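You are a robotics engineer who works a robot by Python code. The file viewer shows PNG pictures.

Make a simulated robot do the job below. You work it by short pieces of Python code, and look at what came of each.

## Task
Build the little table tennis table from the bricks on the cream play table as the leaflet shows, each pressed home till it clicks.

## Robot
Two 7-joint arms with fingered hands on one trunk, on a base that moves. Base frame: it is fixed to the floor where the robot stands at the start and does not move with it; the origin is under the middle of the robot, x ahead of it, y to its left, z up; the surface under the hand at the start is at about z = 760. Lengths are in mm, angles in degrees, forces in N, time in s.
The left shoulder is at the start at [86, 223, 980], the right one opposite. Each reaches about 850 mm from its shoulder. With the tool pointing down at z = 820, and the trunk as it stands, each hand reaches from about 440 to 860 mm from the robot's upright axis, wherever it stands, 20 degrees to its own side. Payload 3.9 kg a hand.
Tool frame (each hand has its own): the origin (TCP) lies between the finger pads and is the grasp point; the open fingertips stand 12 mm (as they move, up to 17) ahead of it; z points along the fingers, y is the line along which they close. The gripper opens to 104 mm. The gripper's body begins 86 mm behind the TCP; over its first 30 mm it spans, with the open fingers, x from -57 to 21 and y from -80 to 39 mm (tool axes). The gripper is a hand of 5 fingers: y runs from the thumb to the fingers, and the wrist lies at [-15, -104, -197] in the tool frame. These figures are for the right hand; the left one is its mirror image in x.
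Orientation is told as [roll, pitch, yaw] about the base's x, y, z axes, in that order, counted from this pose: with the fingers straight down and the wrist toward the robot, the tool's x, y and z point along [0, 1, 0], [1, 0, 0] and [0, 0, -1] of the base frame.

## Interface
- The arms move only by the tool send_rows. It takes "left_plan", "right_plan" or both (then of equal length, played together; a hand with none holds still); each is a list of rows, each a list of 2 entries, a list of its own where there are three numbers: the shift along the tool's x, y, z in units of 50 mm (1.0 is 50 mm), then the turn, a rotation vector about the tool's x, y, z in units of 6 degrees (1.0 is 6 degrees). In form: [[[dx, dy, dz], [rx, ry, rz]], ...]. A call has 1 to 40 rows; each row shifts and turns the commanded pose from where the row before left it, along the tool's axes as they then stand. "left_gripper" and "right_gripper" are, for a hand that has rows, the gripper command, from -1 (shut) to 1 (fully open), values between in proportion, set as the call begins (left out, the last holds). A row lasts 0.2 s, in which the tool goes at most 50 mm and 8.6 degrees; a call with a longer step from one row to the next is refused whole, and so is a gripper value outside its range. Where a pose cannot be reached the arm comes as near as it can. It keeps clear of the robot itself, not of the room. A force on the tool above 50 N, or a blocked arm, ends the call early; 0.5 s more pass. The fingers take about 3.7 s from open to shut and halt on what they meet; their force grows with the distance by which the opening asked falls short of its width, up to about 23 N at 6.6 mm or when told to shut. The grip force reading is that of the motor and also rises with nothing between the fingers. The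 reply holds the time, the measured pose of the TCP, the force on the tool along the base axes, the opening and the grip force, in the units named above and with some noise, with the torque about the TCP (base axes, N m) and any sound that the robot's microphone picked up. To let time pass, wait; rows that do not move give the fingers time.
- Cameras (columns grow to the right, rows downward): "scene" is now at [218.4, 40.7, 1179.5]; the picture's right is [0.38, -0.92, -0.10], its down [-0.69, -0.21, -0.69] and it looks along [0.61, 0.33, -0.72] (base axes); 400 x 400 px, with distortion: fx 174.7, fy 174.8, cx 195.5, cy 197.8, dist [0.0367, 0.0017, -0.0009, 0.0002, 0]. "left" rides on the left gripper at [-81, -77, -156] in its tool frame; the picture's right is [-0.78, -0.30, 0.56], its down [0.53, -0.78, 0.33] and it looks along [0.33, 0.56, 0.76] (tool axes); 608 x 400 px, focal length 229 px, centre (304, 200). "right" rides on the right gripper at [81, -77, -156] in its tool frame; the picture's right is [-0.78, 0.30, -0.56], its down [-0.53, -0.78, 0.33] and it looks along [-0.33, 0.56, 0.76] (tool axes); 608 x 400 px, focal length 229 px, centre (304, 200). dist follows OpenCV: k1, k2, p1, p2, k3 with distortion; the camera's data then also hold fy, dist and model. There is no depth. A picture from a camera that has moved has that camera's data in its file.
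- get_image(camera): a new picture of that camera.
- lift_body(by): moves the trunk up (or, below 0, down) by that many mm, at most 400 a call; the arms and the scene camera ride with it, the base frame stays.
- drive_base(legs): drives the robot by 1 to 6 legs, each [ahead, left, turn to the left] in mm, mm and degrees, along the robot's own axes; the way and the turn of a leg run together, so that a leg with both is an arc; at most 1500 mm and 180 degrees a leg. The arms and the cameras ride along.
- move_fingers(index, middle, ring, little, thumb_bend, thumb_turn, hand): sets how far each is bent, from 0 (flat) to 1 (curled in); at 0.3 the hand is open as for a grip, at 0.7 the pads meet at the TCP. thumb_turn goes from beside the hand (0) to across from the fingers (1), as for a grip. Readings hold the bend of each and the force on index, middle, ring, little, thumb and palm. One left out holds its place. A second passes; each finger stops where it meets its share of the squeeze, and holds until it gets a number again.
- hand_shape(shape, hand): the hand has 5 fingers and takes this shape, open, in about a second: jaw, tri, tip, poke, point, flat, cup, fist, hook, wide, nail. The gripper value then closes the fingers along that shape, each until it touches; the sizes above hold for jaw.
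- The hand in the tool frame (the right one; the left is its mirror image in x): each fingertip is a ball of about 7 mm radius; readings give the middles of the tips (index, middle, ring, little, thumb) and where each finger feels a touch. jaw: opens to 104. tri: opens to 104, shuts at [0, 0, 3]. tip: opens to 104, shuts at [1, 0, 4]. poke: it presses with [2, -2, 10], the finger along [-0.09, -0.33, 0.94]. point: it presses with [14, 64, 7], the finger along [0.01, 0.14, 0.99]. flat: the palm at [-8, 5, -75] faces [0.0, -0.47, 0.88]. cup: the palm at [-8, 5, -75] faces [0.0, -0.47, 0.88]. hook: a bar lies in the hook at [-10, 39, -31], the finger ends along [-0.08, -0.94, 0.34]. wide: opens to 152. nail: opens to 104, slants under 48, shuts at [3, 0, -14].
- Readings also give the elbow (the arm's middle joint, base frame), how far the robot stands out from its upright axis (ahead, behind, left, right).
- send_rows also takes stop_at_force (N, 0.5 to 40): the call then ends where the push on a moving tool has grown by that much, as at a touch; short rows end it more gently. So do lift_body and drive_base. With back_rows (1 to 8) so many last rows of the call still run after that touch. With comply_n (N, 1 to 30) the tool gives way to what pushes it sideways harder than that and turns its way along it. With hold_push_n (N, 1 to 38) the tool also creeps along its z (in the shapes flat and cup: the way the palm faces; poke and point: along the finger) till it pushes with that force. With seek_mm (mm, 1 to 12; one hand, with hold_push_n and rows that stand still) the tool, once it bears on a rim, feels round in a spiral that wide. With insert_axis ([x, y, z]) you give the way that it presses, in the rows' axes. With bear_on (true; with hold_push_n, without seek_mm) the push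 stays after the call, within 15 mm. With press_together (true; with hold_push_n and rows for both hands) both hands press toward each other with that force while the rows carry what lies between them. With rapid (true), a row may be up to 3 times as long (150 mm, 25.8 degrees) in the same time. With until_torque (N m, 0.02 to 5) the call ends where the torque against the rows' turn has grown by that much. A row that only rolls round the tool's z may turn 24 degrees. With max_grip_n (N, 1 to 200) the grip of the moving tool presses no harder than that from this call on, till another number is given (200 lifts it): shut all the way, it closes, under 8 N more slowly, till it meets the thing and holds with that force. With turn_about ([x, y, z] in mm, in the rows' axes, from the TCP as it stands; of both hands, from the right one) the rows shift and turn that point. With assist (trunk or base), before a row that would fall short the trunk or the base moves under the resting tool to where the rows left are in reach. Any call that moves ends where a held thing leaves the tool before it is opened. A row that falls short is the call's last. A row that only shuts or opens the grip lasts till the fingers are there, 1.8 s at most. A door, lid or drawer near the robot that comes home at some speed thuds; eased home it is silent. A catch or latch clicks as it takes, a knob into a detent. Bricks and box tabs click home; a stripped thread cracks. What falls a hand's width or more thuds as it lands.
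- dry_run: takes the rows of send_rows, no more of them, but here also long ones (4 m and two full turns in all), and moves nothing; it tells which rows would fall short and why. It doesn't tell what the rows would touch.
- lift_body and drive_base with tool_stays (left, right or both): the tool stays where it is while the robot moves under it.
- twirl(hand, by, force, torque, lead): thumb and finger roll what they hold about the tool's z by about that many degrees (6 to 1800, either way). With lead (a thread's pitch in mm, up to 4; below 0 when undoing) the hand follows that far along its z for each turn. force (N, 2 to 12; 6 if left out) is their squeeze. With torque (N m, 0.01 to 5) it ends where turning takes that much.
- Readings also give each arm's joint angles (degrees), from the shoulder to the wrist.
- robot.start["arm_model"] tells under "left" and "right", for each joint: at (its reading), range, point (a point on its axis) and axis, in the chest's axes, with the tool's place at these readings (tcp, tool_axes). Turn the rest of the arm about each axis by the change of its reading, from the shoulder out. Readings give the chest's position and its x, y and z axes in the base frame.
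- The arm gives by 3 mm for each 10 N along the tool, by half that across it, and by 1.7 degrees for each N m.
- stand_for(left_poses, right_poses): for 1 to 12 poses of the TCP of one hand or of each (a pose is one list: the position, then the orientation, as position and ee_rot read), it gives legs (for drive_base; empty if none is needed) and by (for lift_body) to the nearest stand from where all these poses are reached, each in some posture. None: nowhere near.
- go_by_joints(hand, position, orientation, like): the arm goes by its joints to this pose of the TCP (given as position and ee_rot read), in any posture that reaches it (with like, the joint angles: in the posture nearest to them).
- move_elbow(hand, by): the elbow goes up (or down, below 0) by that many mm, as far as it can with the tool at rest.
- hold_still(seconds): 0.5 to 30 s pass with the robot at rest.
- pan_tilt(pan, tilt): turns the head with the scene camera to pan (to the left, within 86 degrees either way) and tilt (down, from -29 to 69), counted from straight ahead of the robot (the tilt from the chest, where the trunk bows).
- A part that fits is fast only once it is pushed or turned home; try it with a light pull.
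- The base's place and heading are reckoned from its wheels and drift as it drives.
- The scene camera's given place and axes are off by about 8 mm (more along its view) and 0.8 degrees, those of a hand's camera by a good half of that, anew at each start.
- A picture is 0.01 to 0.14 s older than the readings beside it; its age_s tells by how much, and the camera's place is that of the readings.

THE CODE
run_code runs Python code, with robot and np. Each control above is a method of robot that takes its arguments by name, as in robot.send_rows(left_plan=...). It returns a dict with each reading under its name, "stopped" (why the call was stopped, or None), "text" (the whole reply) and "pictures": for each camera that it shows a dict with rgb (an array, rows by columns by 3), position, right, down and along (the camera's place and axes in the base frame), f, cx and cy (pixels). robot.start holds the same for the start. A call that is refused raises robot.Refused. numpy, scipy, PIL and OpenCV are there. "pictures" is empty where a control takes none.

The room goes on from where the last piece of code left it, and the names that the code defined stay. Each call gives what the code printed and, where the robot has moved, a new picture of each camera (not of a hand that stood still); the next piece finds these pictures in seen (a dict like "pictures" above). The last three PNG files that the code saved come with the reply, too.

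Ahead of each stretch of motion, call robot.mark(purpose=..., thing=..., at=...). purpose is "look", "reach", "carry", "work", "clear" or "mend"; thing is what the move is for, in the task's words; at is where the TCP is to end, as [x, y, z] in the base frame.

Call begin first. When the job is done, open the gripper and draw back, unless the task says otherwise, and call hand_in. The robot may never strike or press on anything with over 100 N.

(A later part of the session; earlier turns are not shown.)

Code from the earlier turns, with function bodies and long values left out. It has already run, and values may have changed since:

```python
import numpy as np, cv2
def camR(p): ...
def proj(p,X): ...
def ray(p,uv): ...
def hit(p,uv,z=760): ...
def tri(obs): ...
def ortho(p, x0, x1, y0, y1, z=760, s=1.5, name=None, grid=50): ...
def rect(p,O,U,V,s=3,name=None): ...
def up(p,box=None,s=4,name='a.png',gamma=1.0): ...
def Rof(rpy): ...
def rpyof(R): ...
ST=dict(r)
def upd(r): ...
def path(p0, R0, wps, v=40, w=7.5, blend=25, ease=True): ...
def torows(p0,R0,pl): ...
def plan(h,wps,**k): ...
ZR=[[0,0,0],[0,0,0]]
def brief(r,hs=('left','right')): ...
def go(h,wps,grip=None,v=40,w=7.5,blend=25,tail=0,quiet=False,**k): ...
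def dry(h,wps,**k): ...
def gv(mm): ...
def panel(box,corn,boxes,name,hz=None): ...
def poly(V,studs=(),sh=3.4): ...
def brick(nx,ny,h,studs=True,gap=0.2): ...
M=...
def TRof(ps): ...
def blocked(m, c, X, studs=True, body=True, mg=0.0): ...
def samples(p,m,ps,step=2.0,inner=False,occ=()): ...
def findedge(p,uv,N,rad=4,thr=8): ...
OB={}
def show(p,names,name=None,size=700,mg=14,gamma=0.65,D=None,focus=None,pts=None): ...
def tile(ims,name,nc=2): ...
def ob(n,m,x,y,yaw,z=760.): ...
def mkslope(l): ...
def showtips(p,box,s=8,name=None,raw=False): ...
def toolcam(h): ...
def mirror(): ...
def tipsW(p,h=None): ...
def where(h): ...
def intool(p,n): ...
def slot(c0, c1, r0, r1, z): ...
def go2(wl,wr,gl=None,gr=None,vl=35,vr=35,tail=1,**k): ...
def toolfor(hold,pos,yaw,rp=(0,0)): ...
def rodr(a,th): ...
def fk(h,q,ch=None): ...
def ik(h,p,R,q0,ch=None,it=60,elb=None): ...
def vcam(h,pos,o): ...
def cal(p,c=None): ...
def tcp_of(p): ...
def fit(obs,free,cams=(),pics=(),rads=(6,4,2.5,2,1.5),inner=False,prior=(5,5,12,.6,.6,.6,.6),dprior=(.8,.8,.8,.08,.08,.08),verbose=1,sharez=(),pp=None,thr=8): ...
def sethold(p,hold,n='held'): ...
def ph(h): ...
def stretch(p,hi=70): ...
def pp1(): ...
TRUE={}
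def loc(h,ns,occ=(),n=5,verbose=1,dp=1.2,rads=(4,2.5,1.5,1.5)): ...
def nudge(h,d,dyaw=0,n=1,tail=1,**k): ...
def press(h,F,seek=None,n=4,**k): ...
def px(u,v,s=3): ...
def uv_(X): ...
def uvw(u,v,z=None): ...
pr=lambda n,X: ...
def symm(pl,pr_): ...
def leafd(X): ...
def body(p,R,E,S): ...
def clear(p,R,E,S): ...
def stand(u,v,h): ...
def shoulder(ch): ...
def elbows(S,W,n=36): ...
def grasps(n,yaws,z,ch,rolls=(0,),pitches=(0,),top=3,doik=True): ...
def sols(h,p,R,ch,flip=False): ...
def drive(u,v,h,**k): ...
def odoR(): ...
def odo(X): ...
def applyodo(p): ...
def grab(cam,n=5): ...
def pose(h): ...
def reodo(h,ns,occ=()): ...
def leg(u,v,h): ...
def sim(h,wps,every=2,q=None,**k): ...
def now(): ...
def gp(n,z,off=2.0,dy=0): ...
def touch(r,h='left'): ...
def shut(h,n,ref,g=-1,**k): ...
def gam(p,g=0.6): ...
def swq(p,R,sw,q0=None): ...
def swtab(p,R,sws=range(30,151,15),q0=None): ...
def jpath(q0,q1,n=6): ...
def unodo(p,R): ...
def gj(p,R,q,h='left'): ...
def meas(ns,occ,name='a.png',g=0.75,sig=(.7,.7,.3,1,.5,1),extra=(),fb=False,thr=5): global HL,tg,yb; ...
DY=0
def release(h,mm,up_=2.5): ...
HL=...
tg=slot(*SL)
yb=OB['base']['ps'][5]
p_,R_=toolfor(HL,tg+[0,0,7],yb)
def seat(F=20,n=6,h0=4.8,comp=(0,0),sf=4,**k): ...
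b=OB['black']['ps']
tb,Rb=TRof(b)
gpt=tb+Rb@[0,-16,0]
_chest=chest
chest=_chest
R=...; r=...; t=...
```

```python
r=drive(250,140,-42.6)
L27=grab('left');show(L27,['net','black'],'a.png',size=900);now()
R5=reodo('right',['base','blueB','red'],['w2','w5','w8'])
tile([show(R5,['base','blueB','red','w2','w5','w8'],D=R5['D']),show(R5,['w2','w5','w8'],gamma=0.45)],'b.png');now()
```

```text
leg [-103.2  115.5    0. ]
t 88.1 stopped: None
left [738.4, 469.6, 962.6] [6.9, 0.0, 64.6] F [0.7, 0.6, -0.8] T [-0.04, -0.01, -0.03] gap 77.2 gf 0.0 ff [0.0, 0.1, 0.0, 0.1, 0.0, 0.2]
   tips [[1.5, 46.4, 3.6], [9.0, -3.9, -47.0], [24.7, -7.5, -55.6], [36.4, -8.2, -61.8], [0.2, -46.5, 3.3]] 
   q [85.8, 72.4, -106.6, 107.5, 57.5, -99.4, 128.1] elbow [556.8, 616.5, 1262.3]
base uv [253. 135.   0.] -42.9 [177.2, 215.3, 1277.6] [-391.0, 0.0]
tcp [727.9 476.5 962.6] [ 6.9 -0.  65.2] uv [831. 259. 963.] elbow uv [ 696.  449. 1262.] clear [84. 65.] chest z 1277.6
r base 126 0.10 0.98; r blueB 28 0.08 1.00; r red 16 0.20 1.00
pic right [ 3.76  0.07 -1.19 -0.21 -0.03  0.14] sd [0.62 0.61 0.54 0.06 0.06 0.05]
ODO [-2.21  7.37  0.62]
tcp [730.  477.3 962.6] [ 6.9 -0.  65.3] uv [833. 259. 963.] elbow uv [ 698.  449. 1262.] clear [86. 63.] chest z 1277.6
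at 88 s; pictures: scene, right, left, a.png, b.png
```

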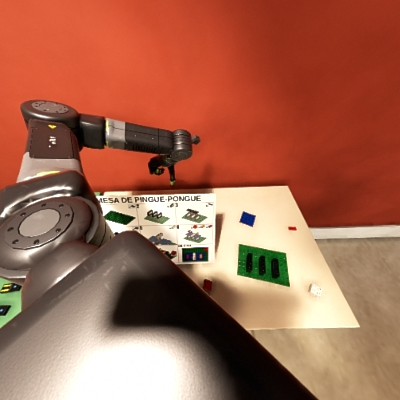

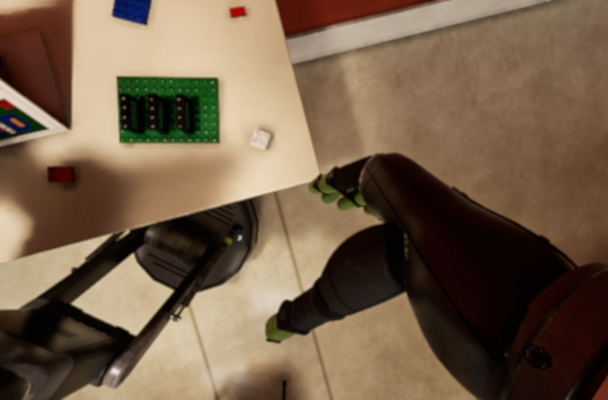

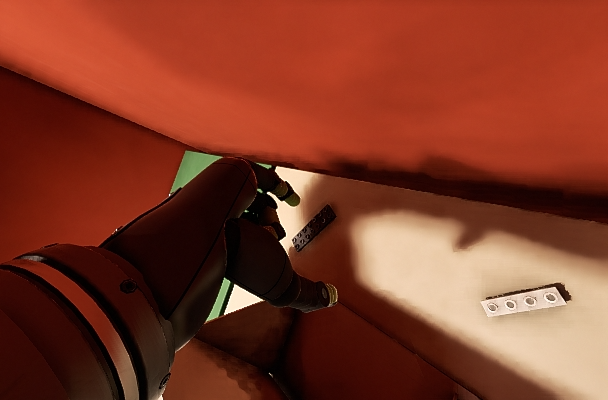

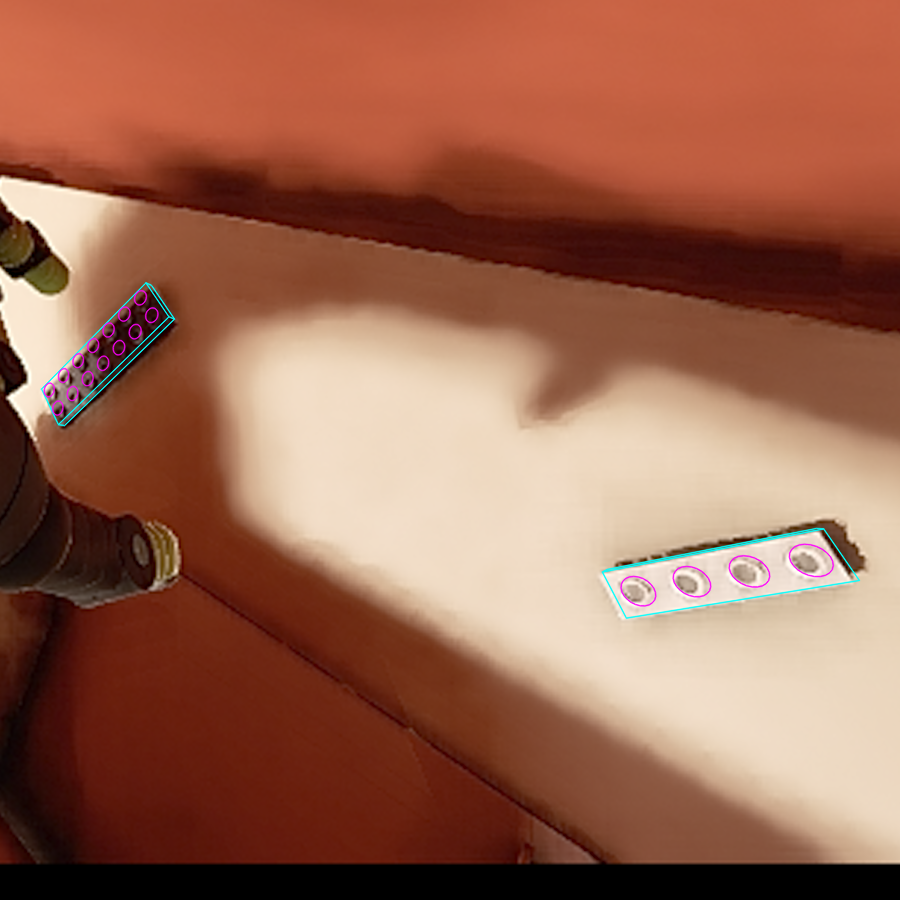

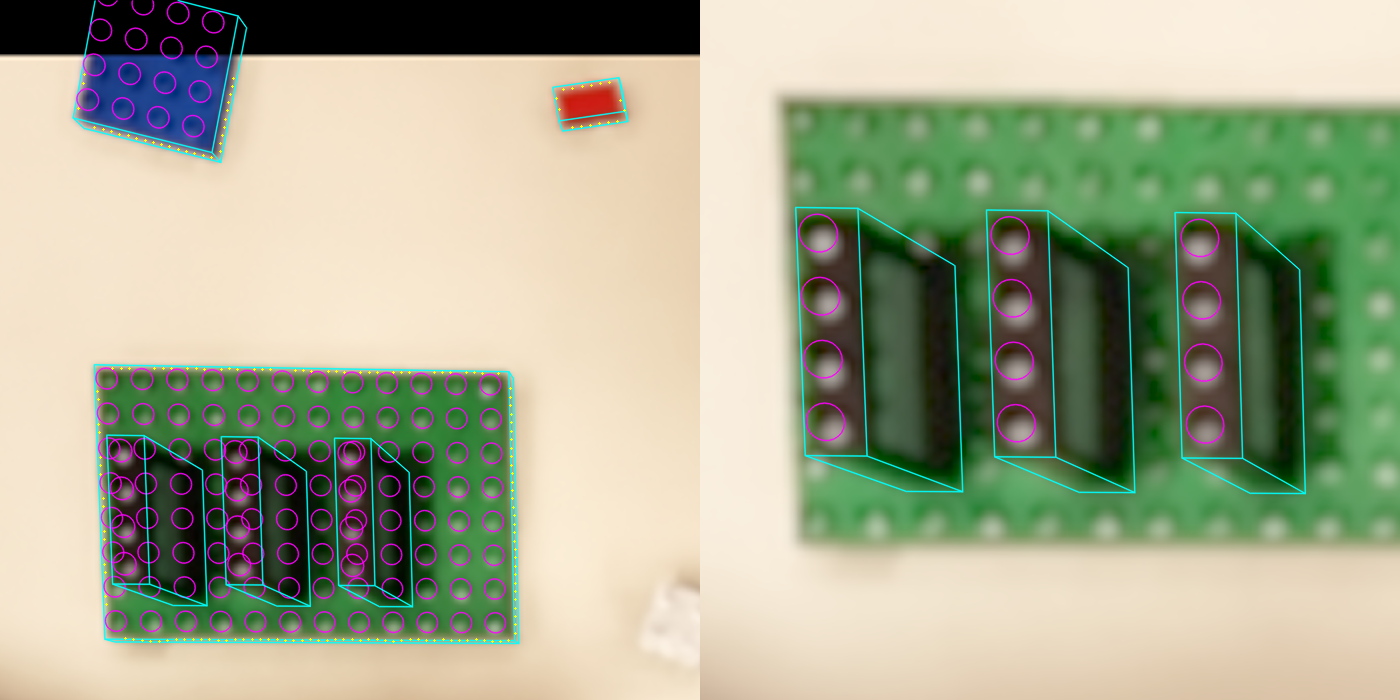

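```python
L27=grab('left');D=fit([(L27,'black'),(L27,'net')],{'black':[0,1,5]},pics=[L27],dprior=(2.5,2.5,1.2,.1,.1,.2),rads=(4,3,2,1.5,1.5));TRUE['left']=L27
def bgp():
    tb,Rb=TRof(OB['black']['ps']);o=(8,-1,OB['black']['ps'][5]);return tb+Rb@[0,-17,6.5]-Rof(o)@[0.5,0,3.6],o
pg_,o=bgp()
wl=[(pg_+[0,0,100],o),(pg_+[0,0,45],o)]
sim('left',wl+[(pg_,o)],v=25);d=dry('left',wl+[(pg_,o)])
if 'every row' in d['text']:
    r=go('left',wl,v=28,grip=gv(46),tail=2);now()
    L28=grab('left');q=gam(L28,0.8);D=fit([(q,'black'),(L27,'black'),(L27,'net')],{'black':[0,1,5]},pics=[L27,q],dprior=(2.5,2.5,1.2,.1,.1,.2),rads=(4,3,2,1.5,1.5),thr=5);L28['d']=q['d'];TRUE['left']=L28
    show(q,['black'],'a.png',D=D,pts=tipsW(L28),mg=40,size=900)
    pg_,o=bgp();sim('left',[(pg_,o)],every=1)
```

```text
l black 44 0.10 0.95; l net 88 0.07 1.00
black [677.2  631.76 760.96   0.     0.    73.21] sd [0.57 0.56 0.3 ]
pic left [-0.88 -1.24 -1.75 -0.04 -0.01 -0.1 ] sd [0.54 0.54 0.57 0.09 0.09 0.1 ]
0 [832. 267. 956.] [  85.   73. -107.  107.   57.  -98.  128.] err 0 0 el [ 693.  453. 1262.] wr [ 771.  181. 1153.] clear [83. 62.]
2 [834. 305. 934.] [  82.   77. -109.  106.   55.  -94.  128.] err 0 0 el [ 682.  473. 1260.] wr [ 777.  216. 1131.] clear [79. 56.]
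4 [836. 347. 909.] [  80.   80. -111.  104.   53.  -89.  128.] err 0 0 el [ 670.  491. 1258.] wr [ 782.  254. 1106.] clear [65. 48.]
6 [838. 389. 885.] [  77.   83. -113.  101.   51.  -83.  128.] err 0 0 el [ 660.  503. 1257.] wr [ 788.  293. 1080.] clear [57. 40.]
8 [839. 412. 849.] [  73.   81. -116.   95.   51.  -76.  130.] err 0 0 el [ 664.  497. 1250.] wr [ 792.  315. 1045.] clear [48. 36.]
10 [839. 412. 800.] [  67.   75. -119.   88.   51.  -69.  134.] err 0 0 el [ 680.  471. 1230.] wr [792. 315. 996.] clear [36. 36.]
12 [839. 412. 771.] [  64.   71. -120.   83.   52.  -65.  137.] err 0 0 el [ 686.  454. 1214.] wr [792. 315. 967.] clear [26. 36.]
every row is in reach
left fingertips at the last pose, as now bent (base frame): [[717.0, 664.0, 771.0], [701.0, 615.0, 822.0], [686.0, 616.0, 833.0], [676.0, 618.0, 840.0], [690.0, 575.0, 770.0]]
t 90.6 stopped: None
left [703.0, 620.4, 817.6] [8.2, -0.9, 72.3] F [-0.6, 0.4, 0.2] T [-0.03, 0.03, -0.01] gap 45.2 gf 0.1 ff [0.1, 0.1, 0.1, 0.1, 0.1, 0.0]
   tips [[-0.3, 30.2, 3.7], [9.0, -3.9, -47.0], [24.7, -7.5, -55.6], [36.7, -8.8, -62.0], [0.2, -31.3, 2.5]] 
   q [68.6, 77.8, -116.7, 91.2, 50.8, -71.7, 132.5] elbow [523.4, 641.1, 1239.5]
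  >> left_mean force: [-0.41, -0.32, -0.17]
  >> right_mean force: [-0.07, 0.21, 0.01]
  >> left joints allow a turn about the tool's z of: [80.0, -100.0]
tcp [692.7 628.6 816.9] [ 8.2 -1.  73.1] uv [838. 415. 817.] elbow uv [ 672.  482. 1240.] clear [40. 37.] chest z 1278.0
l black 65 0.12 0.91; l black 44 0.09 0.95; l net 88 0.07 1.00
black [677.09 631.85 760.96   0.     0.    73.18] sd [0.55 0.55 0.19]
pic left [-0.85 -1.28 -1.66 -0.03 -0.   -0.1 ] sd [0.54 0.53 0.57 0.09 0.09 0.09]
pic left [ 2.07 -1.39 -1.72 -0.04 -0.03  0.  ] sd [0.71 0.74 0.66 0.1  0.1  0.17]
0 [840. 413. 793.] [  66.   74. -118.   87.   51.  -68.  135.] err 0 0 el [ 681.  467. 1226.] wr [792. 315. 989.] clear [34. 36.]
1 [839. 412. 771.] [  63.   71. -119.   83.   52.  -65.  136.] err 0 0 el [ 686.  455. 1214.] wr [792. 315. 967.] clear [26. 36.]
at 91 s; pictures: scene, left, a.png
```

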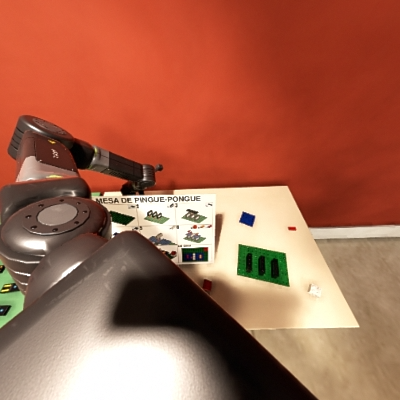

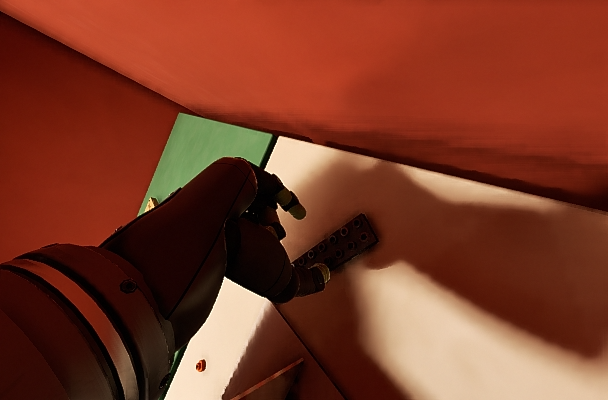

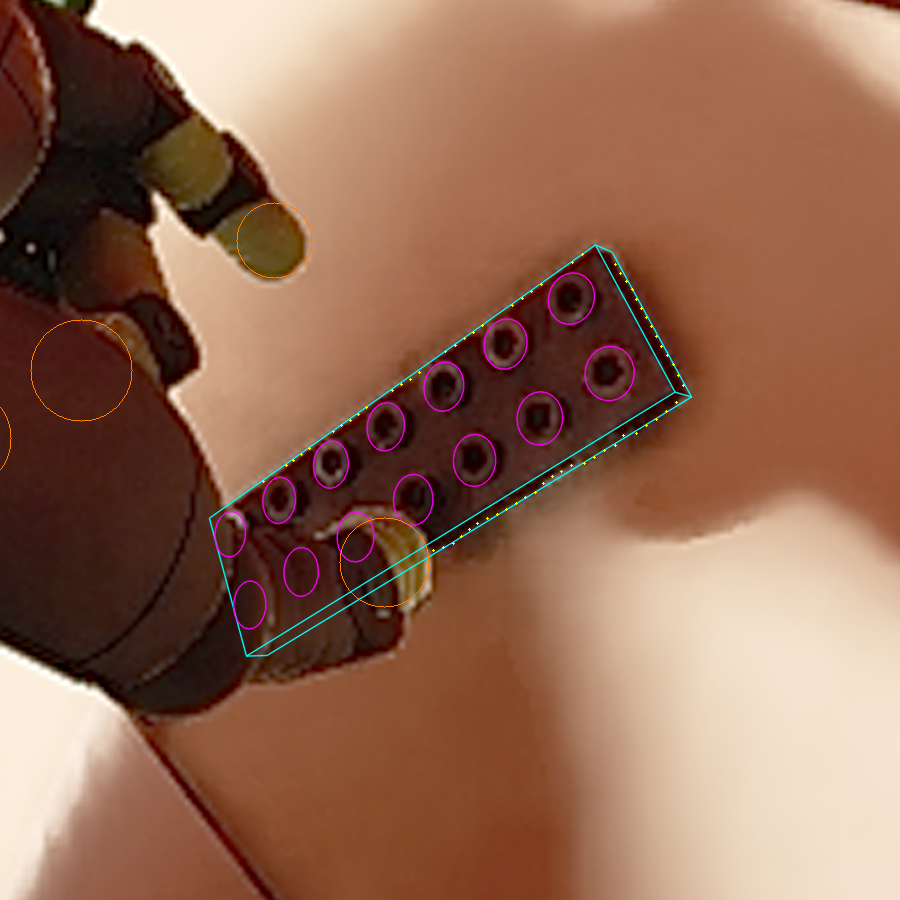

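```python
o=(9,-1.2,OB['black']['ps'][5]);tb,Rb=TRof(OB['black']['ps']);pg_=tb+Rb@[0.5,-17,6.5]-Rof(o)@[0,0,3.2]
r=go('left',[(pg_+[0,0,20],o),(pg_-[0,0,6],o)],v=6,stop_at_force=3);now()
L29=grab('left');q=gam(L29,0.8);D=fit([(q,'black')],{},pics=[q],dprior=(2.5,2.5,1.5,.1,.1,.2),rads=(4,3,2,1.5,1.5),thr=5);L29['d']=q['d'];TRUE['left']=L29
print(np.round((tipsW(L29)[[0,4]]-tb)@Rb,1));ph(intool(L29,'black'))
show(q,['black'],'a.png',D=D,pts=tipsW(L29),mg=30,size=900,gamma=0.5);
```

```text
t 93.5 stopped: stopped in row 11 (left hand): the force on the tool changed by as much as was asked; the commanded pose now lies on the row's line, as far along as the tool got
left [704.1, 620.8, 773.6] [9.0, -1.0, 72.9] F [0.1, -0.4, 0.4] T [-0.01, 0.02, -0.03] gap 45.4 gf 0.1 ff [0.0, 0.1, 0.0, 0.0, 0.1, 0.0]
   tips [[-0.3, 30.2, 3.7], [9.0, -3.9, -47.0], [24.7, -7.5, -55.6], [36.7, -8.8, -62.0], [0.2, -31.3, 2.5]] 
   q [62.3, 71.3, -116.9, 83.2, 52.2, -66.5, 135.0] elbow [546.9, 622.2, 1214.4]
  >> left joints allow a turn about the tool's z of: [170.0, -90.0]
  >> stopped in row 11 (left hand): the force on the tool changed by as much as was asked; the commanded pose now lies on the row's line, as far along as the tool got
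tcp [694.6 627.6 772.2] [ 9.  -1.1 73.6] uv [840. 413. 772.] elbow uv [ 690.  458. 1214.] clear [29. 33.] chest z 1277.9
l black 46 0.11 0.76
pic left [-0.89 -0.48 -2.34 -0.04 -0.01 -0.  ] sd [0.46 0.53 0.69 0.1  0.1  0.16]
[[ 30.5 -16.8   5.6]
 [-31.  -16.9   5.8]]
in tool [15.72 -0.25 11.35] obj rpy at tool ref [-8.94  0.95 -0.56]
at 93 s; pictures: scene, left, a.png
```

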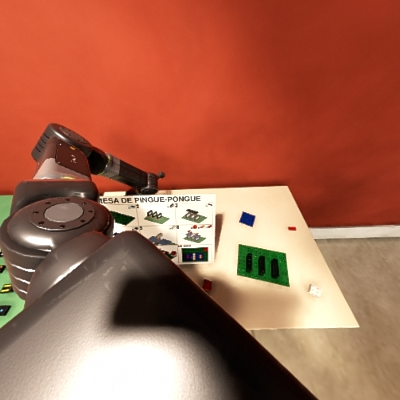

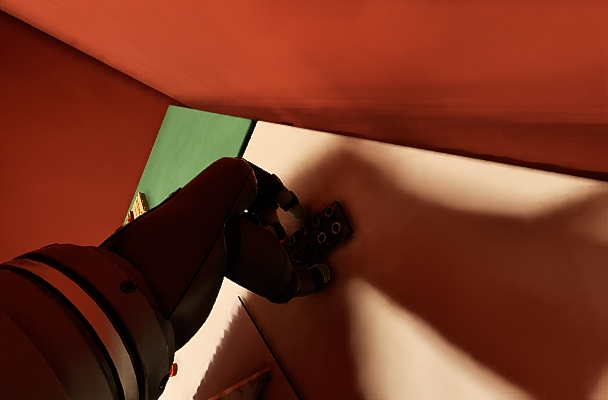

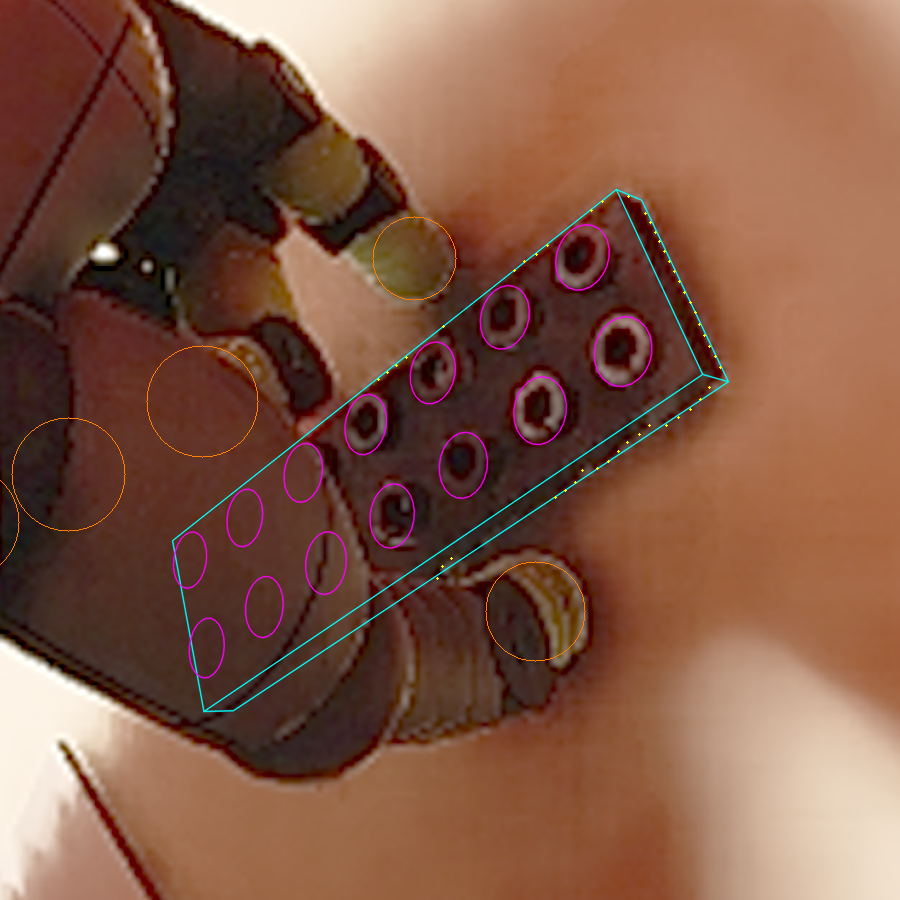

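```python
r=press('left',3,n=3)
r=upd(robot.send_rows(left_plan=[ZR],left_gripper=-1,hold_push_n=3,max_grip_n=16));brief(r,['left'])
L30=grab('left',8);L30['d']=L29['d'].copy();TRUE['left']=L30;OB['held'].update(m=M['black'],ps=OB['black']['ps'].copy())
def handmask(p,extra=0):
    # static hand body plus thumb and index at their present places
    m=np.zeros((400,608),np.uint8);cv2.fillPoly(m,[np.array([(0,255),(50,238),(98,238),(215,150),(250,150),(278,170),(278,228),(290,255),(292,300),(262,312),(225,285),(215,325),(182,355),(170,400),(0,400)])],1)
    c=cal(p);uv=np.round(proj(c,tipsW(p))).astype(int)
    cv2.line(m,(280,280),tuple(uv[4]),1,26+extra);cv2.line(m,(265,180),tuple(uv[0]-[3,5]),1,14+extra);return m>0
L30['mask2']=handmask(L30);q=gam(L30,0.8);D=fit([(q,'held')],{'held':[0,1,5]},rads=(4,3,2,1.5,1.5),thr=4);HL=intool(L30,'held');ph(HL)
show(q,['held'],'a.png',D=D,pts=tipsW(L30),mg=30,size=900,gamma=0.5);
```

```text
t 94.5 stopped: None
left [704.5, 620.4, 773.2] [8.9, -0.9, 72.9] F [0.0, -0.6, 3.3] T [-0.15, 0.02, 0.04] gap 45.5 gf 0.0 ff [0.0, 0.1, 0.1, 0.0, 3.9, 0.1]
   tips [[-0.3, 30.2, 3.7], [9.0, -3.9, -47.0], [24.7, -7.5, -55.6], [36.7, -8.8, -62.0], [0.2, -31.3, 2.5]] 
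   q [62.1, 71.2, -116.9, 82.9, 52.2, -66.3, 135.0] elbow [546.2, 616.1, 1213.4]
  >> left_mean force: [0.22, 0.19, 1.27]
  >> left_touch: [-, -, -, -, [-4.2, -34.1, 11.8]]
  >> right_mean force: [-0.11, 0.15, -0.4]
  >> left joints allow a turn about the tool's z of: [170.0, -90.0]
t 96.1 stopped: None
left [704.6, 618.6, 774.8] [8.8, -1.2, 72.8] F [-0.7, 0.5, 4.8] T [-0.03, 0.02, 0.0] gap 21.5 gf 5.2 ff [5.4, 0.0, 0.0, 0.0, 5.1, 0.1]
   tips [[-0.3, 15.5, 4.5], [9.4, -3.9, -51.6], [24.8, -6.7, -58.9], [35.8, -6.6, -64.3], [0.6, -22.0, 3.0]] 
   q [62.2, 71.3, -116.8, 83.1, 52.1, -66.6, 135.0] elbow [544.6, 622.6, 1214.9]
  >> left_touch: [[-0.8, 12.5, 7.5], -, -, -, [0.0, -17.9, 6.5]]
  >> left joints allow a turn about the tool's z of: [170.0, -90.0]
l held 20 0.50 0.50
held [673.54 630.   760.96   0.     0.    79.12] sd [0.17 0.32 0.51]
in tool [16.78 -1.68 13.73] obj rpy at tool ref [-8.77  1.91  5.31]
at 96 s; pictures: scene, left, a.png
```

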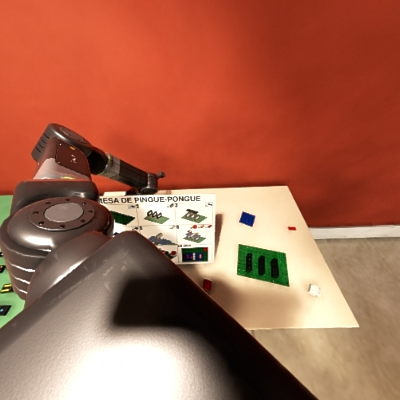

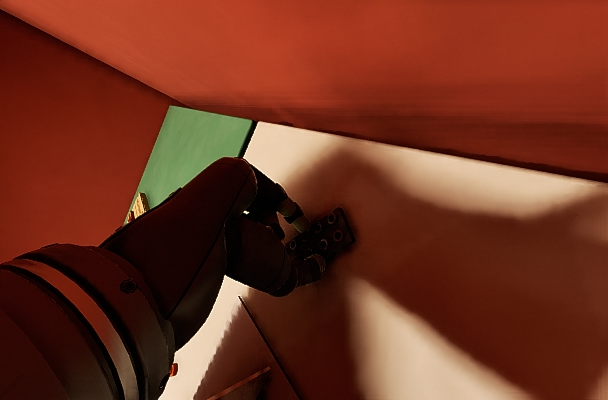

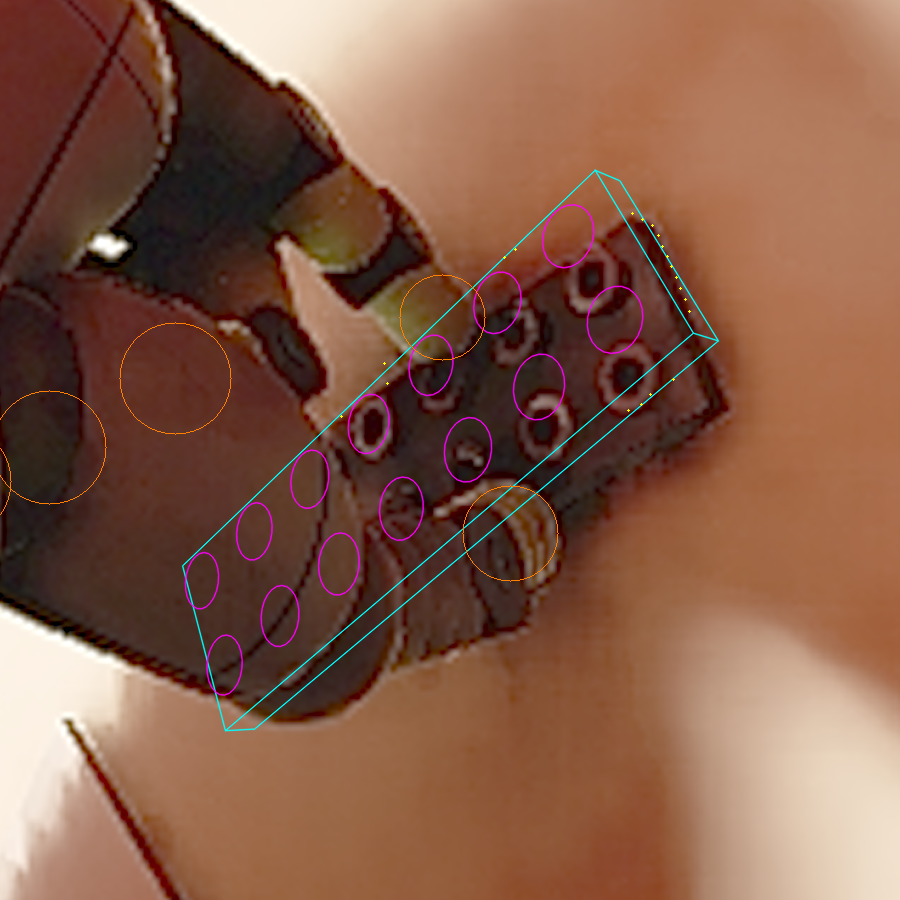

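```python
robot.mark(purpose="mend",thing="long black plate",at=np.round(unodo(pg_,R)[0]).tolist())
t,R=pose('left')
r=upd(robot.send_rows(left_plan=[ZR,ZR,[(R.T@[0,0,4]/50).tolist(),[0,0,0]],[(R.T@[0,0,4]/50).tolist(),[0,0,0]]],left_gripper=gv(46)));brief(r,['left'])
r=upd(robot.hand_shape(shape='nail',hand='left'));brief(r,['left'])
r=upd(robot.send_rows(left_plan=[ZR],left_gripper=gv(42)));brief(r,['left'])
L31=grab('left',8);L31['d']=L29['d'].copy();L31['d'][2]=-1;TRUE['left']=L31;L31['mask']=handmask(L31);q=gam(L31,0.8)
OB['black']['ps'][:2]+=(Rb@[-3,0,0])[:2]
D=fit([(q,'black')],{'black':[0,1,5]},rads=(5,4,3,2,1.5,1.5),thr=4)
show(q,['black'],'a.png',D=D,pts=tipsW(L31),mg=30,size=900,gamma=0.5);
```

```text
t 99.4 stopped: None
left [703.9, 619.8, 780.5] [8.9, -1.2, 72.8] F [-0.2, 1.2, 0.2] T [0.0, 0.0, 0.02] gap 46.5 gf 0.0 ff [0.1, 0.0, 0.0, 0.0, 0.0, 0.0]
   tips [[-0.2, 29.5, 3.9], [7.8, -3.8, -46.9], [25.2, -6.6, -56.2], [36.1, -8.7, -62.0], [0.7, -31.2, 2.6]] 
   q [62.8, 72.2, -116.4, 84.3, 51.9, -67.5, 134.6] elbow [541.4, 621.5, 1216.9]
  >> left joints allow a turn about the tool's z of: [180.0, -90.0]
t 100.3 stopped: None
left [704.0, 619.8, 780.5] [8.9, -1.2, 72.8] F [1.0, -0.5, 0.1] T [0.04, -0.01, 0.0] gap 96.4 gf 0.1 ff [0.0, 0.1, 0.0, 0.0, 0.0, 0.1]
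   tips [[0.4, 58.4, 2.0], [7.8, -3.8, -46.9], [25.2, -6.6, -56.2], [36.1, -8.7, -62.0], [0.4, -58.1, 1.2]] 
   q [62.8, 72.2, -116.4, 84.2, 51.9, -67.5, 134.6] elbow [541.4, 621.5, 1216.9]
t 102.5 stopped: None
left [704.0, 619.8, 780.5] [8.9, -1.2, 72.8] F [-0.7, 0.9, -0.8] T [0.02, 0.04, 0.01] gap 42.4 gf 0.0 ff [0.0, 0.0, 0.0, 0.1, 0.0, 0.0]
   tips [[-1.1, 27.4, -14.3], [7.8, -3.8, -46.9], [25.1, -6.9, -55.0], [36.1, -8.7, -62.0], [-2.1, -28.0, -14.7]] 
   q [62.8, 72.2, -116.4, 84.2, 51.9, -67.5, 134.6] elbow [541.4, 621.5, 1216.9]
  >> left_mean force: [0.06, -0.16, 0.06]
  >> right_mean force: [0.13, -0.13, -0.28]
  >> left joints allow a turn about the tool's z of: [180.0, -90.0]
l black 52 0.12 0.85
black [674.91 628.7  760.96   0.     0.    70.26] sd [0.08 0.1  0.17]
at 103 s; pictures: scene, left, a.png
```

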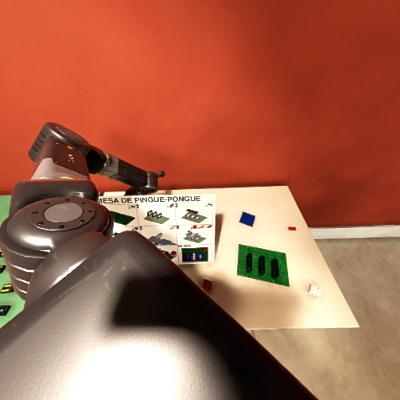

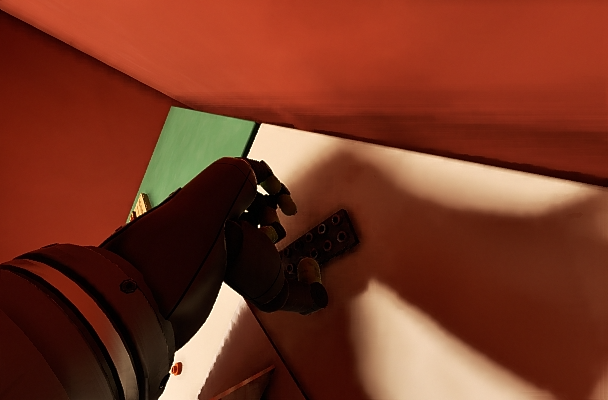

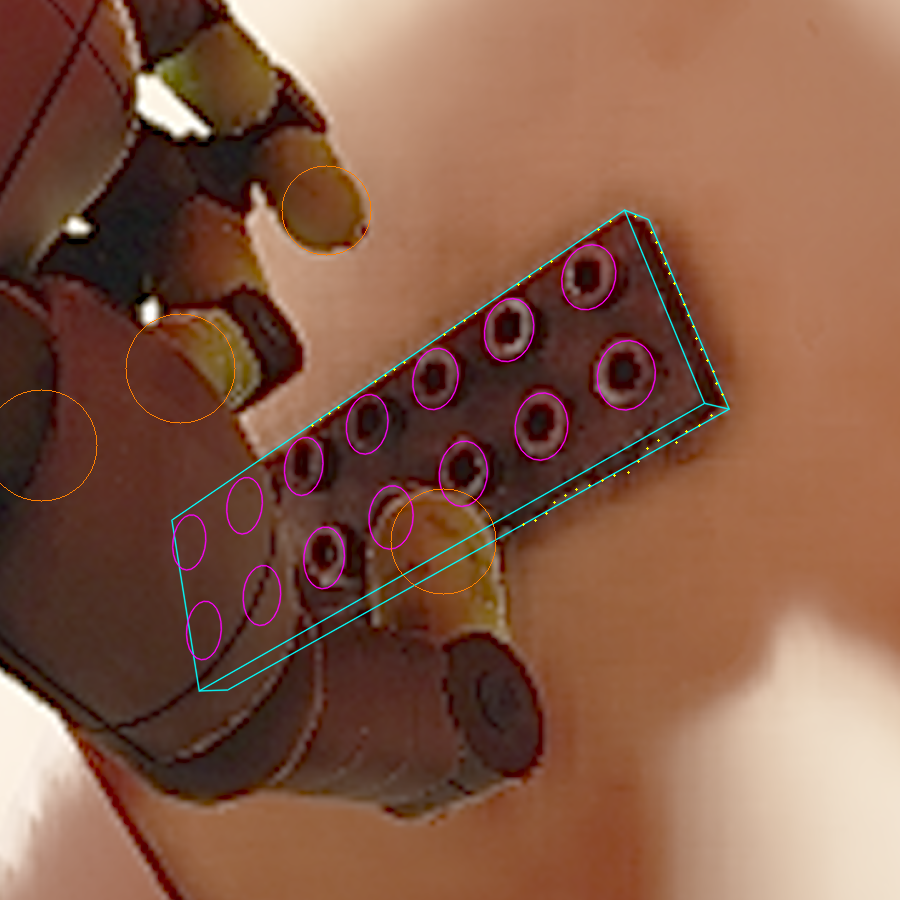

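```python
robot.mark(purpose="reach",thing="long black plate",at=np.round(unodo(pg_-[0,0,16],R)[0]).tolist())
tb,Rb=TRof(OB['black']['ps']);o=(8,-0.4,OB['black']['ps'][5]-0.5);pg_=tb+Rb@[0,-18,8]-Rof(o)@[-1.8,-0.3,-14.5]
sim('left',[(pg_,o)],every=1)
r=go('left',[(pg_+[0,0,14],o),(pg_-[0,0,6],o)],v=5,stop_at_force=3);now()
r=press('left',3,n=3)
L32=grab('left',8);L32['mask']=handmask(L32);q=gam(L32,0.8);D=fit([(q,'black')],{},pics=[q],dprior=(2.5,2.5,1.5,.1,.1,.2),rads=(4,3,2,1.5,1.5),thr=5);L32['d']=q['d'];TRUE['left']=L32
print(np.round((tipsW(L32)[[0,4]]-tb)@Rb,1));ph(intool(L32,'black'))
show(q,['black'],'a.png',D=D,pts=tipsW(L32),mg=30,size=900,gamma=0.5);
```

```text
0 [833. 412. 755.] [  60.   70. -118.   83.   49.  -63.  137.] err 0 0 el [ 685.  453. 1206.] wr [781. 319. 952.] clear [14. 50.]
t 104.9 stopped: stopped in row 8 (left hand): the force on the tool changed by as much as was asked; the commanded pose now lies on the row's line, as far along as the tool got
left [697.9, 617.0, 754.2] [8.1, -0.9, 69.1] F [-1.0, -0.2, -0.2] T [0.01, -0.01, 0.0] gap 42.0 gf 0.0 ff [0.3, 0.0, 0.0, 0.0, 0.0, 0.0]
   tips [[-1.1, 27.4, -14.3], [7.8, -3.8, -46.9], [25.1, -6.9, -55.0], [36.1, -8.7, -62.0], [-1.9, -29.2, -14.8]] 
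   q [59.0, 70.3, -117.0, 83.0, 47.9, -63.1, 137.1] elbow [542.0, 615.3, 1207.4]
  >> left joints allow a turn about the tool's z of: [80.0, -90.0]
  >> stopped in row 8 (left hand): the force on the tool changed by as much as was asked; the commanded pose now lies on the row's line, as far along as the tool got
tcp [687.2 624.9 753.8] [ 8.  -0.8 69.8] uv [832. 413. 754.] elbow uv [ 683.  452. 1207.] clear [12. 52.] chest z 1277.3
t 105.6 stopped: None
left [697.9, 617.1, 753.7] [8.0, -1.0, 69.1] F [1.2, 0.0, 2.5] T [0.06, -0.08, -0.02] gap 42.4 gf 0.0 ff [2.6, 0.0, 0.0, 0.0, 0.0, 0.0]
   tips [[-1.1, 27.4, -14.3], [7.8, -3.8, -46.9], [25.1, -6.9, -55.0], [36.1, -8.7, -62.0], [-1.0, -28.3, -15.3]] 
   q [58.9, 70.2, -117.0, 82.8, 47.8, -63.0, 137.3] elbow [542.0, 615.3, 1207.4]
  >> left_mean force: [0.44, 0.41, 0.99]
  >> left_touch: [[-4.8, 24.7, -5.9], -, -, -, -]
  >> right_mean force: [-0.13, 0.28, -0.17]
  >> left joints allow a turn about the tool's z of: [80.0, -90.0]
l black 41 0.14 0.83
pic left [ 1.51 -1.66  0.05 -0.01 -0.01 -0.01] sd [0.44 0.48 0.63 0.1  0.1  0.17]
[[ 26.8 -18.1   6.8]
 [-29.  -17.7   6.9]]
in tool [15.76  0.4  -5.57] obj rpy at tool ref [-7.87  0.97  0.31]
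at 106 s; pictures: scene, left, a.png
```

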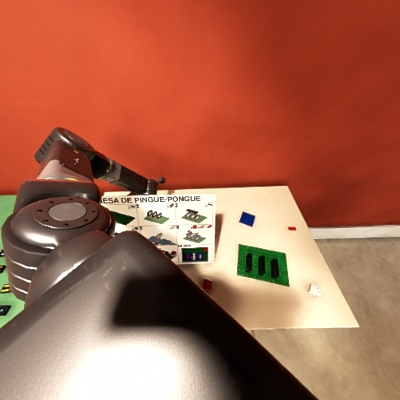

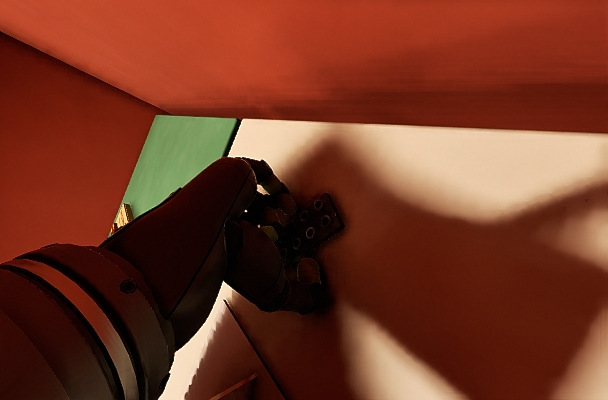

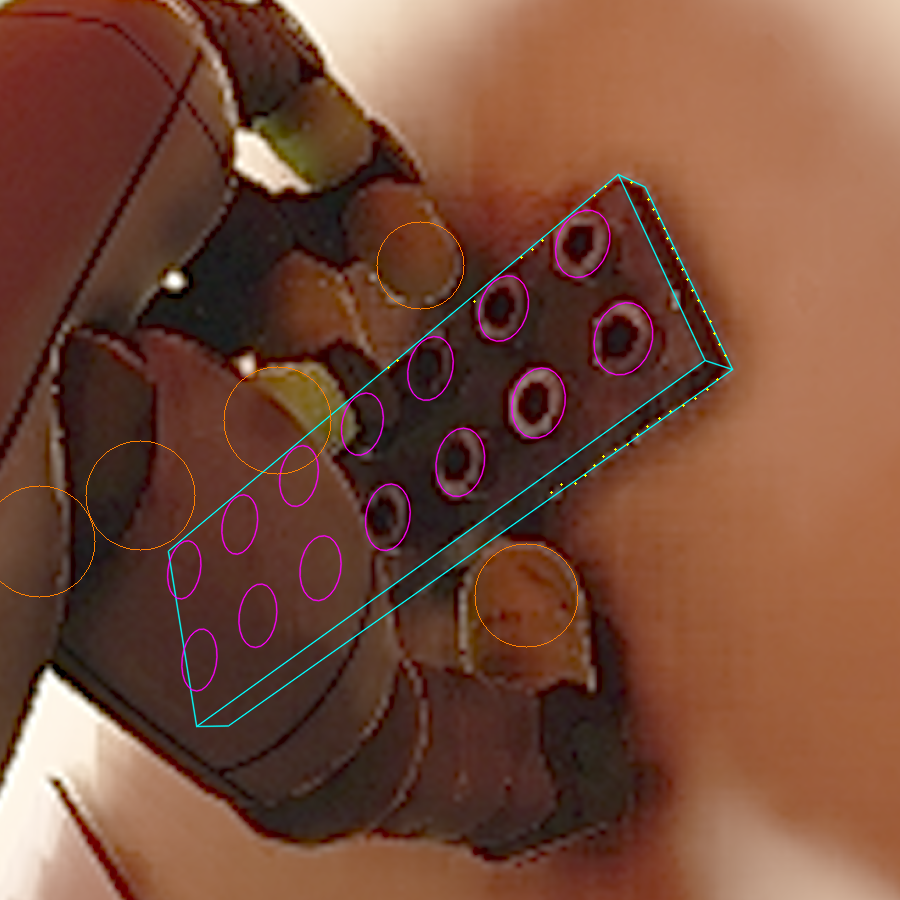

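```python
r=upd(robot.send_rows(left_plan=[ZR],left_gripper=-1,hold_push_n=3,max_grip_n=14));brief(r,['left'])
L33=grab('left',8);L33['d']=L32['d'].copy();TRUE['left']=L33;OB['held'].update(m=M['black'],ps=OB['black']['ps'].copy())
L33['mask2']=handmask(L33);q=gam(L33,0.8);D=fit([(q,'held')],{'held':[0,1,5]},rads=(4,3,2,1.5,1.5),thr=4);HL=intool(L33,'held');ph(HL)
show(q,['held'],'a.png',D=D,pts=tipsW(L33),mg=30,size=900,gamma=0.5);
```

```text
t 107.2 stopped: None
left [697.4, 617.2, 752.8] [8.0, -0.9, 69.1] F [-1.8, 0.4, 4.8] T [-0.02, -0.01, 0.06] gap 26.9 gf 14.2 ff [12.5, 0.1, 0.1, 0.0, 12.2, 0.0]
   tips [[-2.5, 19.5, -13.4], [7.9, -3.8, -53.0], [24.9, -7.0, -59.9], [36.4, -7.1, -66.2], [-2.7, -22.1, -15.1]] 
   q [58.8, 70.2, -117.0, 82.8, 47.9, -62.9, 137.2] elbow [542.0, 615.3, 1207.4]
  >> left_touch: [[0.1, 15.2, -8.7], -, -, -, [0.1, -16.2, -9.0]]
  >> left joints allow a turn about the tool's z of: [80.0, -90.0]
l held 43 0.13 0.91
held [675.86 627.2  760.96   0.     0.    69.12] sd [0.09 0.17 0.26]
in tool [14.94 -1.1  -6.  ] obj rpy at tool ref [-8.01  0.63 -0.81]
at 107 s; pictures: scene, left, a.png
```

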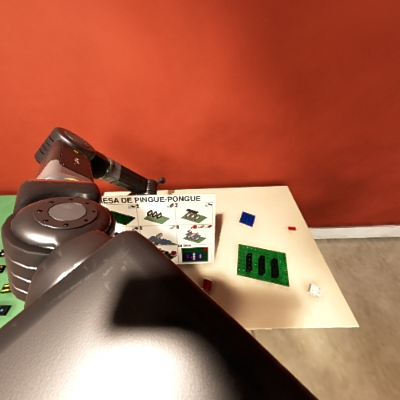

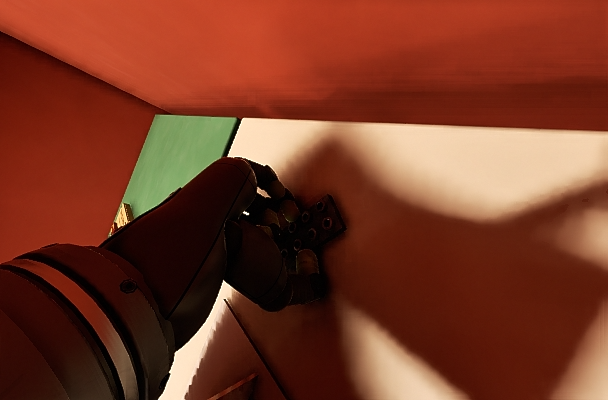

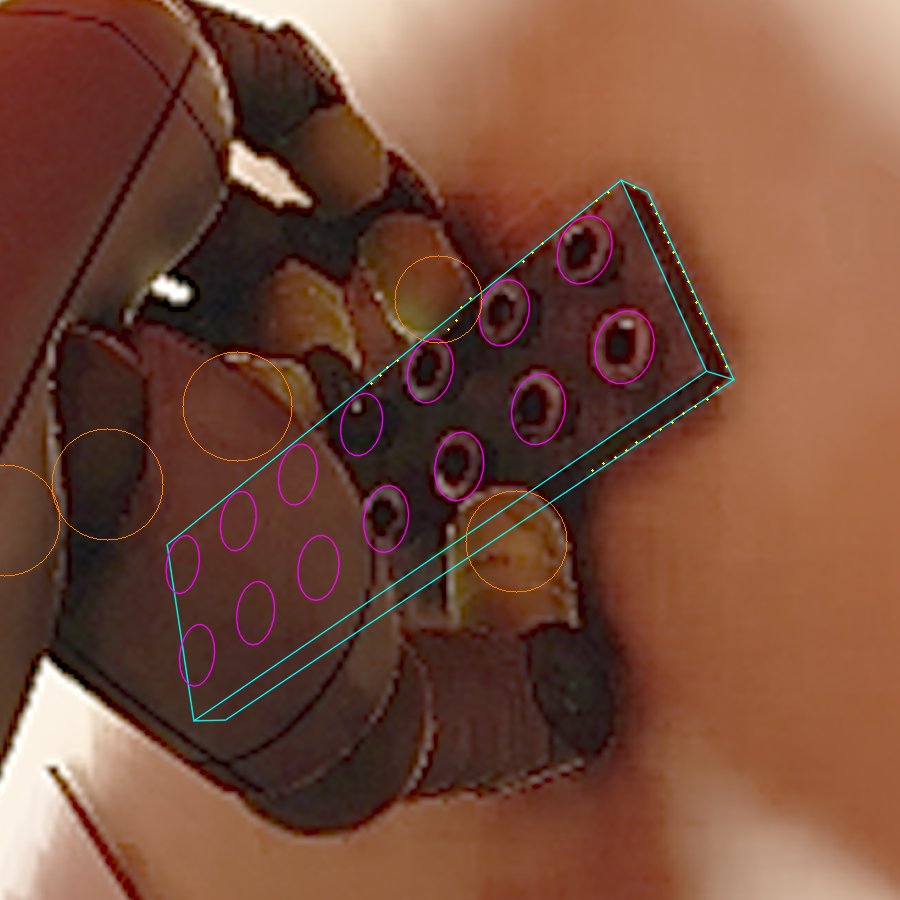

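```python
SL=(2,8,2,3,38.4);tg=slot(*SL);yb=OB['base']['ps'][5];p_,R_=toolfor(HL,tg+[0,0,8],yb);t,R=pose('left')
robot.mark(purpose="carry",thing="long black plate",at=np.round(unodo(p_-[0,0,8],R_)[0]).tolist())
r=go('left',[(t+[0,0,12],None),(t+uvw(6,0,45),None)],v=8);now()
L34=grab('left',8);L34['mask2']=handmask(L34);sethold(L34,HL);q=gam(L34,0.8);h0=OB['held']['ps'].copy()
D=fit([(q,'held')],{'held':range(6)},rads=(3,2,1.5,1.5),thr=4,pp=lambda:(OB['held']['ps']-h0)/[1,1,1,3,1,2]);ph(intool(L34,'held'))
show(q,['held'],'a.png',D=D,pts=tipsW(L34),mg=30,size=900,gamma=0.5);
t,R=pose('left')
wl=[(t+[0,0,70],None),(uvw(835,200,930),(8,0,62)),(uvw(815,20,940),(8,0,50)),(uvw(740,-70,930),(8,0,35)),(p_+[0,0,50],R_),(p_,R_)]
sim('left',wl,blend=40);dry('left',wl);
```

```text
t 109.2 stopped: None
left [702.5, 617.9, 796.7] [8.1, -0.8, 69.0] F [0.0, 0.1, 0.4] T [0.0, 0.02, 0.03] gap 26.0 gf 14.5 ff [11.3, 0.0, 0.0, 0.0, 11.4, 0.0]
   tips [[-2.5, 19.5, -13.4], [8.0, -3.4, -58.1], [24.9, -3.3, -64.5], [37.4, -5.5, -71.7], [-1.8, -21.5, -13.8]] 
   q [63.2, 76.2, -114.3, 89.4, 47.8, -68.4, 132.8] elbow [532.3, 637.4, 1224.6]
  >> left_touch: [[-0.4, 15.2, -8.5], -, -, -, [-0.4, -17.4, -8.8]]
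  >> left joints allow a turn about the tool's z of: [80.0, -110.0]
tcp [694.8 627.8 796.2] [ 8.  -0.9 69.8] uv [840. 413. 796.] elbow uv [ 680.  476. 1225.] clear [31. 43.] chest z 1278.4
l held 43 0.12 0.79
held [679.05 632.01 804.67   2.1   -0.21  68.83] sd [0.24 0.53 0.72 0.76 0.67 0.43]
in tool [17.25 -1.4  -6.13] obj rpy at tool ref [-5.91  0.54 -1.07]
0 [840. 413. 812.] [  65.   78. -114.   91.   48.  -70.  131.] err 0 0 el [ 672.  484. 1235.] wr [ 787.  319. 1008.] clear [34. 43.]
2 [840. 395. 870.] [  71.   83. -110.   99.   49.  -79.  127.] err 0 0 el [ 660.  503. 1254.] wr [ 786.  301. 1066.] clear [48. 45.]
4 [838. 321. 894.] [  75.   76. -107.  102.   51.  -88.  128.] err 0 0 el [ 682.  470. 1248.] wr [ 780.  231. 1090.] clear [55. 53.]
6 [836. 244. 917.] [  78.   67. -105.  101.   55.  -95.  129.] err 0 0 el [ 705.  423. 1243.] wr [ 775.  158. 1114.] clear [65. 61.]
8 [831. 167. 932.] [  79.   57. -103.   97.   57.  -99.  129.] err 0 0 el [ 722.  365. 1239.] wr [ 765.   86. 1129.] clear [70. 68.]
10 [823.  88. 936.] [  80.   45. -102.   91.   58. -101.  128.] err 0 0 el [ 728.  299. 1233.] wr [ 749.   13. 1134.] clear [63. 74.]
12 [805.  13. 938.] [  80.   34. -101.   83.   59. -101.  125.] err 0 0 el [ 721.  234. 1229.] wr [ 724.  -54. 1136.] clear [69. 88.]
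14 [757. -49. 932.] [  80.   25. -102.   82.   57. -100.  123.] err 0 0 el [ 705.  185. 1222.] wr [ 665. -100. 1130.] clear [ 79. 133.]
16 [692. -83. 914.] [  78.   18. -104.   86.   54. -100.  125.] err 0 0 el [ 688.  153. 1209.] wr [ 592. -118. 1112.] clear [ 92. 196.]
18 [ 619. -104.  891.] [  75.   11. -107.   90.   50. -100.  127.] err 0 0 el [ 665.  122. 1192.] wr [ 513. -119. 1087.] clear [100. 237.]
20 [ 546. -124.  867.] [  72.    2. -110.   90.   46. -100.  128.] err 0 0 el [ 630.   88. 1173.] wr [ 438. -120. 1063.] clear [ 97. 272.]
22 [ 511. -133.  822.] [  67.   -3. -114.   84.   42.  -95.  127.] err 0 0 el [ 599.   73. 1146.] wr [ 404. -120. 1018.] clear [ 88. 303.]
23 [ 511. -133.  806.] [  66.   -4. -116.   82.   41.  -94.  127.] err 0 0 el [ 594.   73. 1137.] wr [ 404. -120. 1002.] clear [ 85. 308.]
every row is in reach
left fingertips at the last pose, as now bent (base frame): [[546.0, 1.0, 822.0], [523.0, 5.0, 867.0], [521.0, 21.0, 876.0], [520.0, 32.0, 884.0], [504.0, 1.0, 822.0]]
at 109 s; pictures: scene, left, a.png
```

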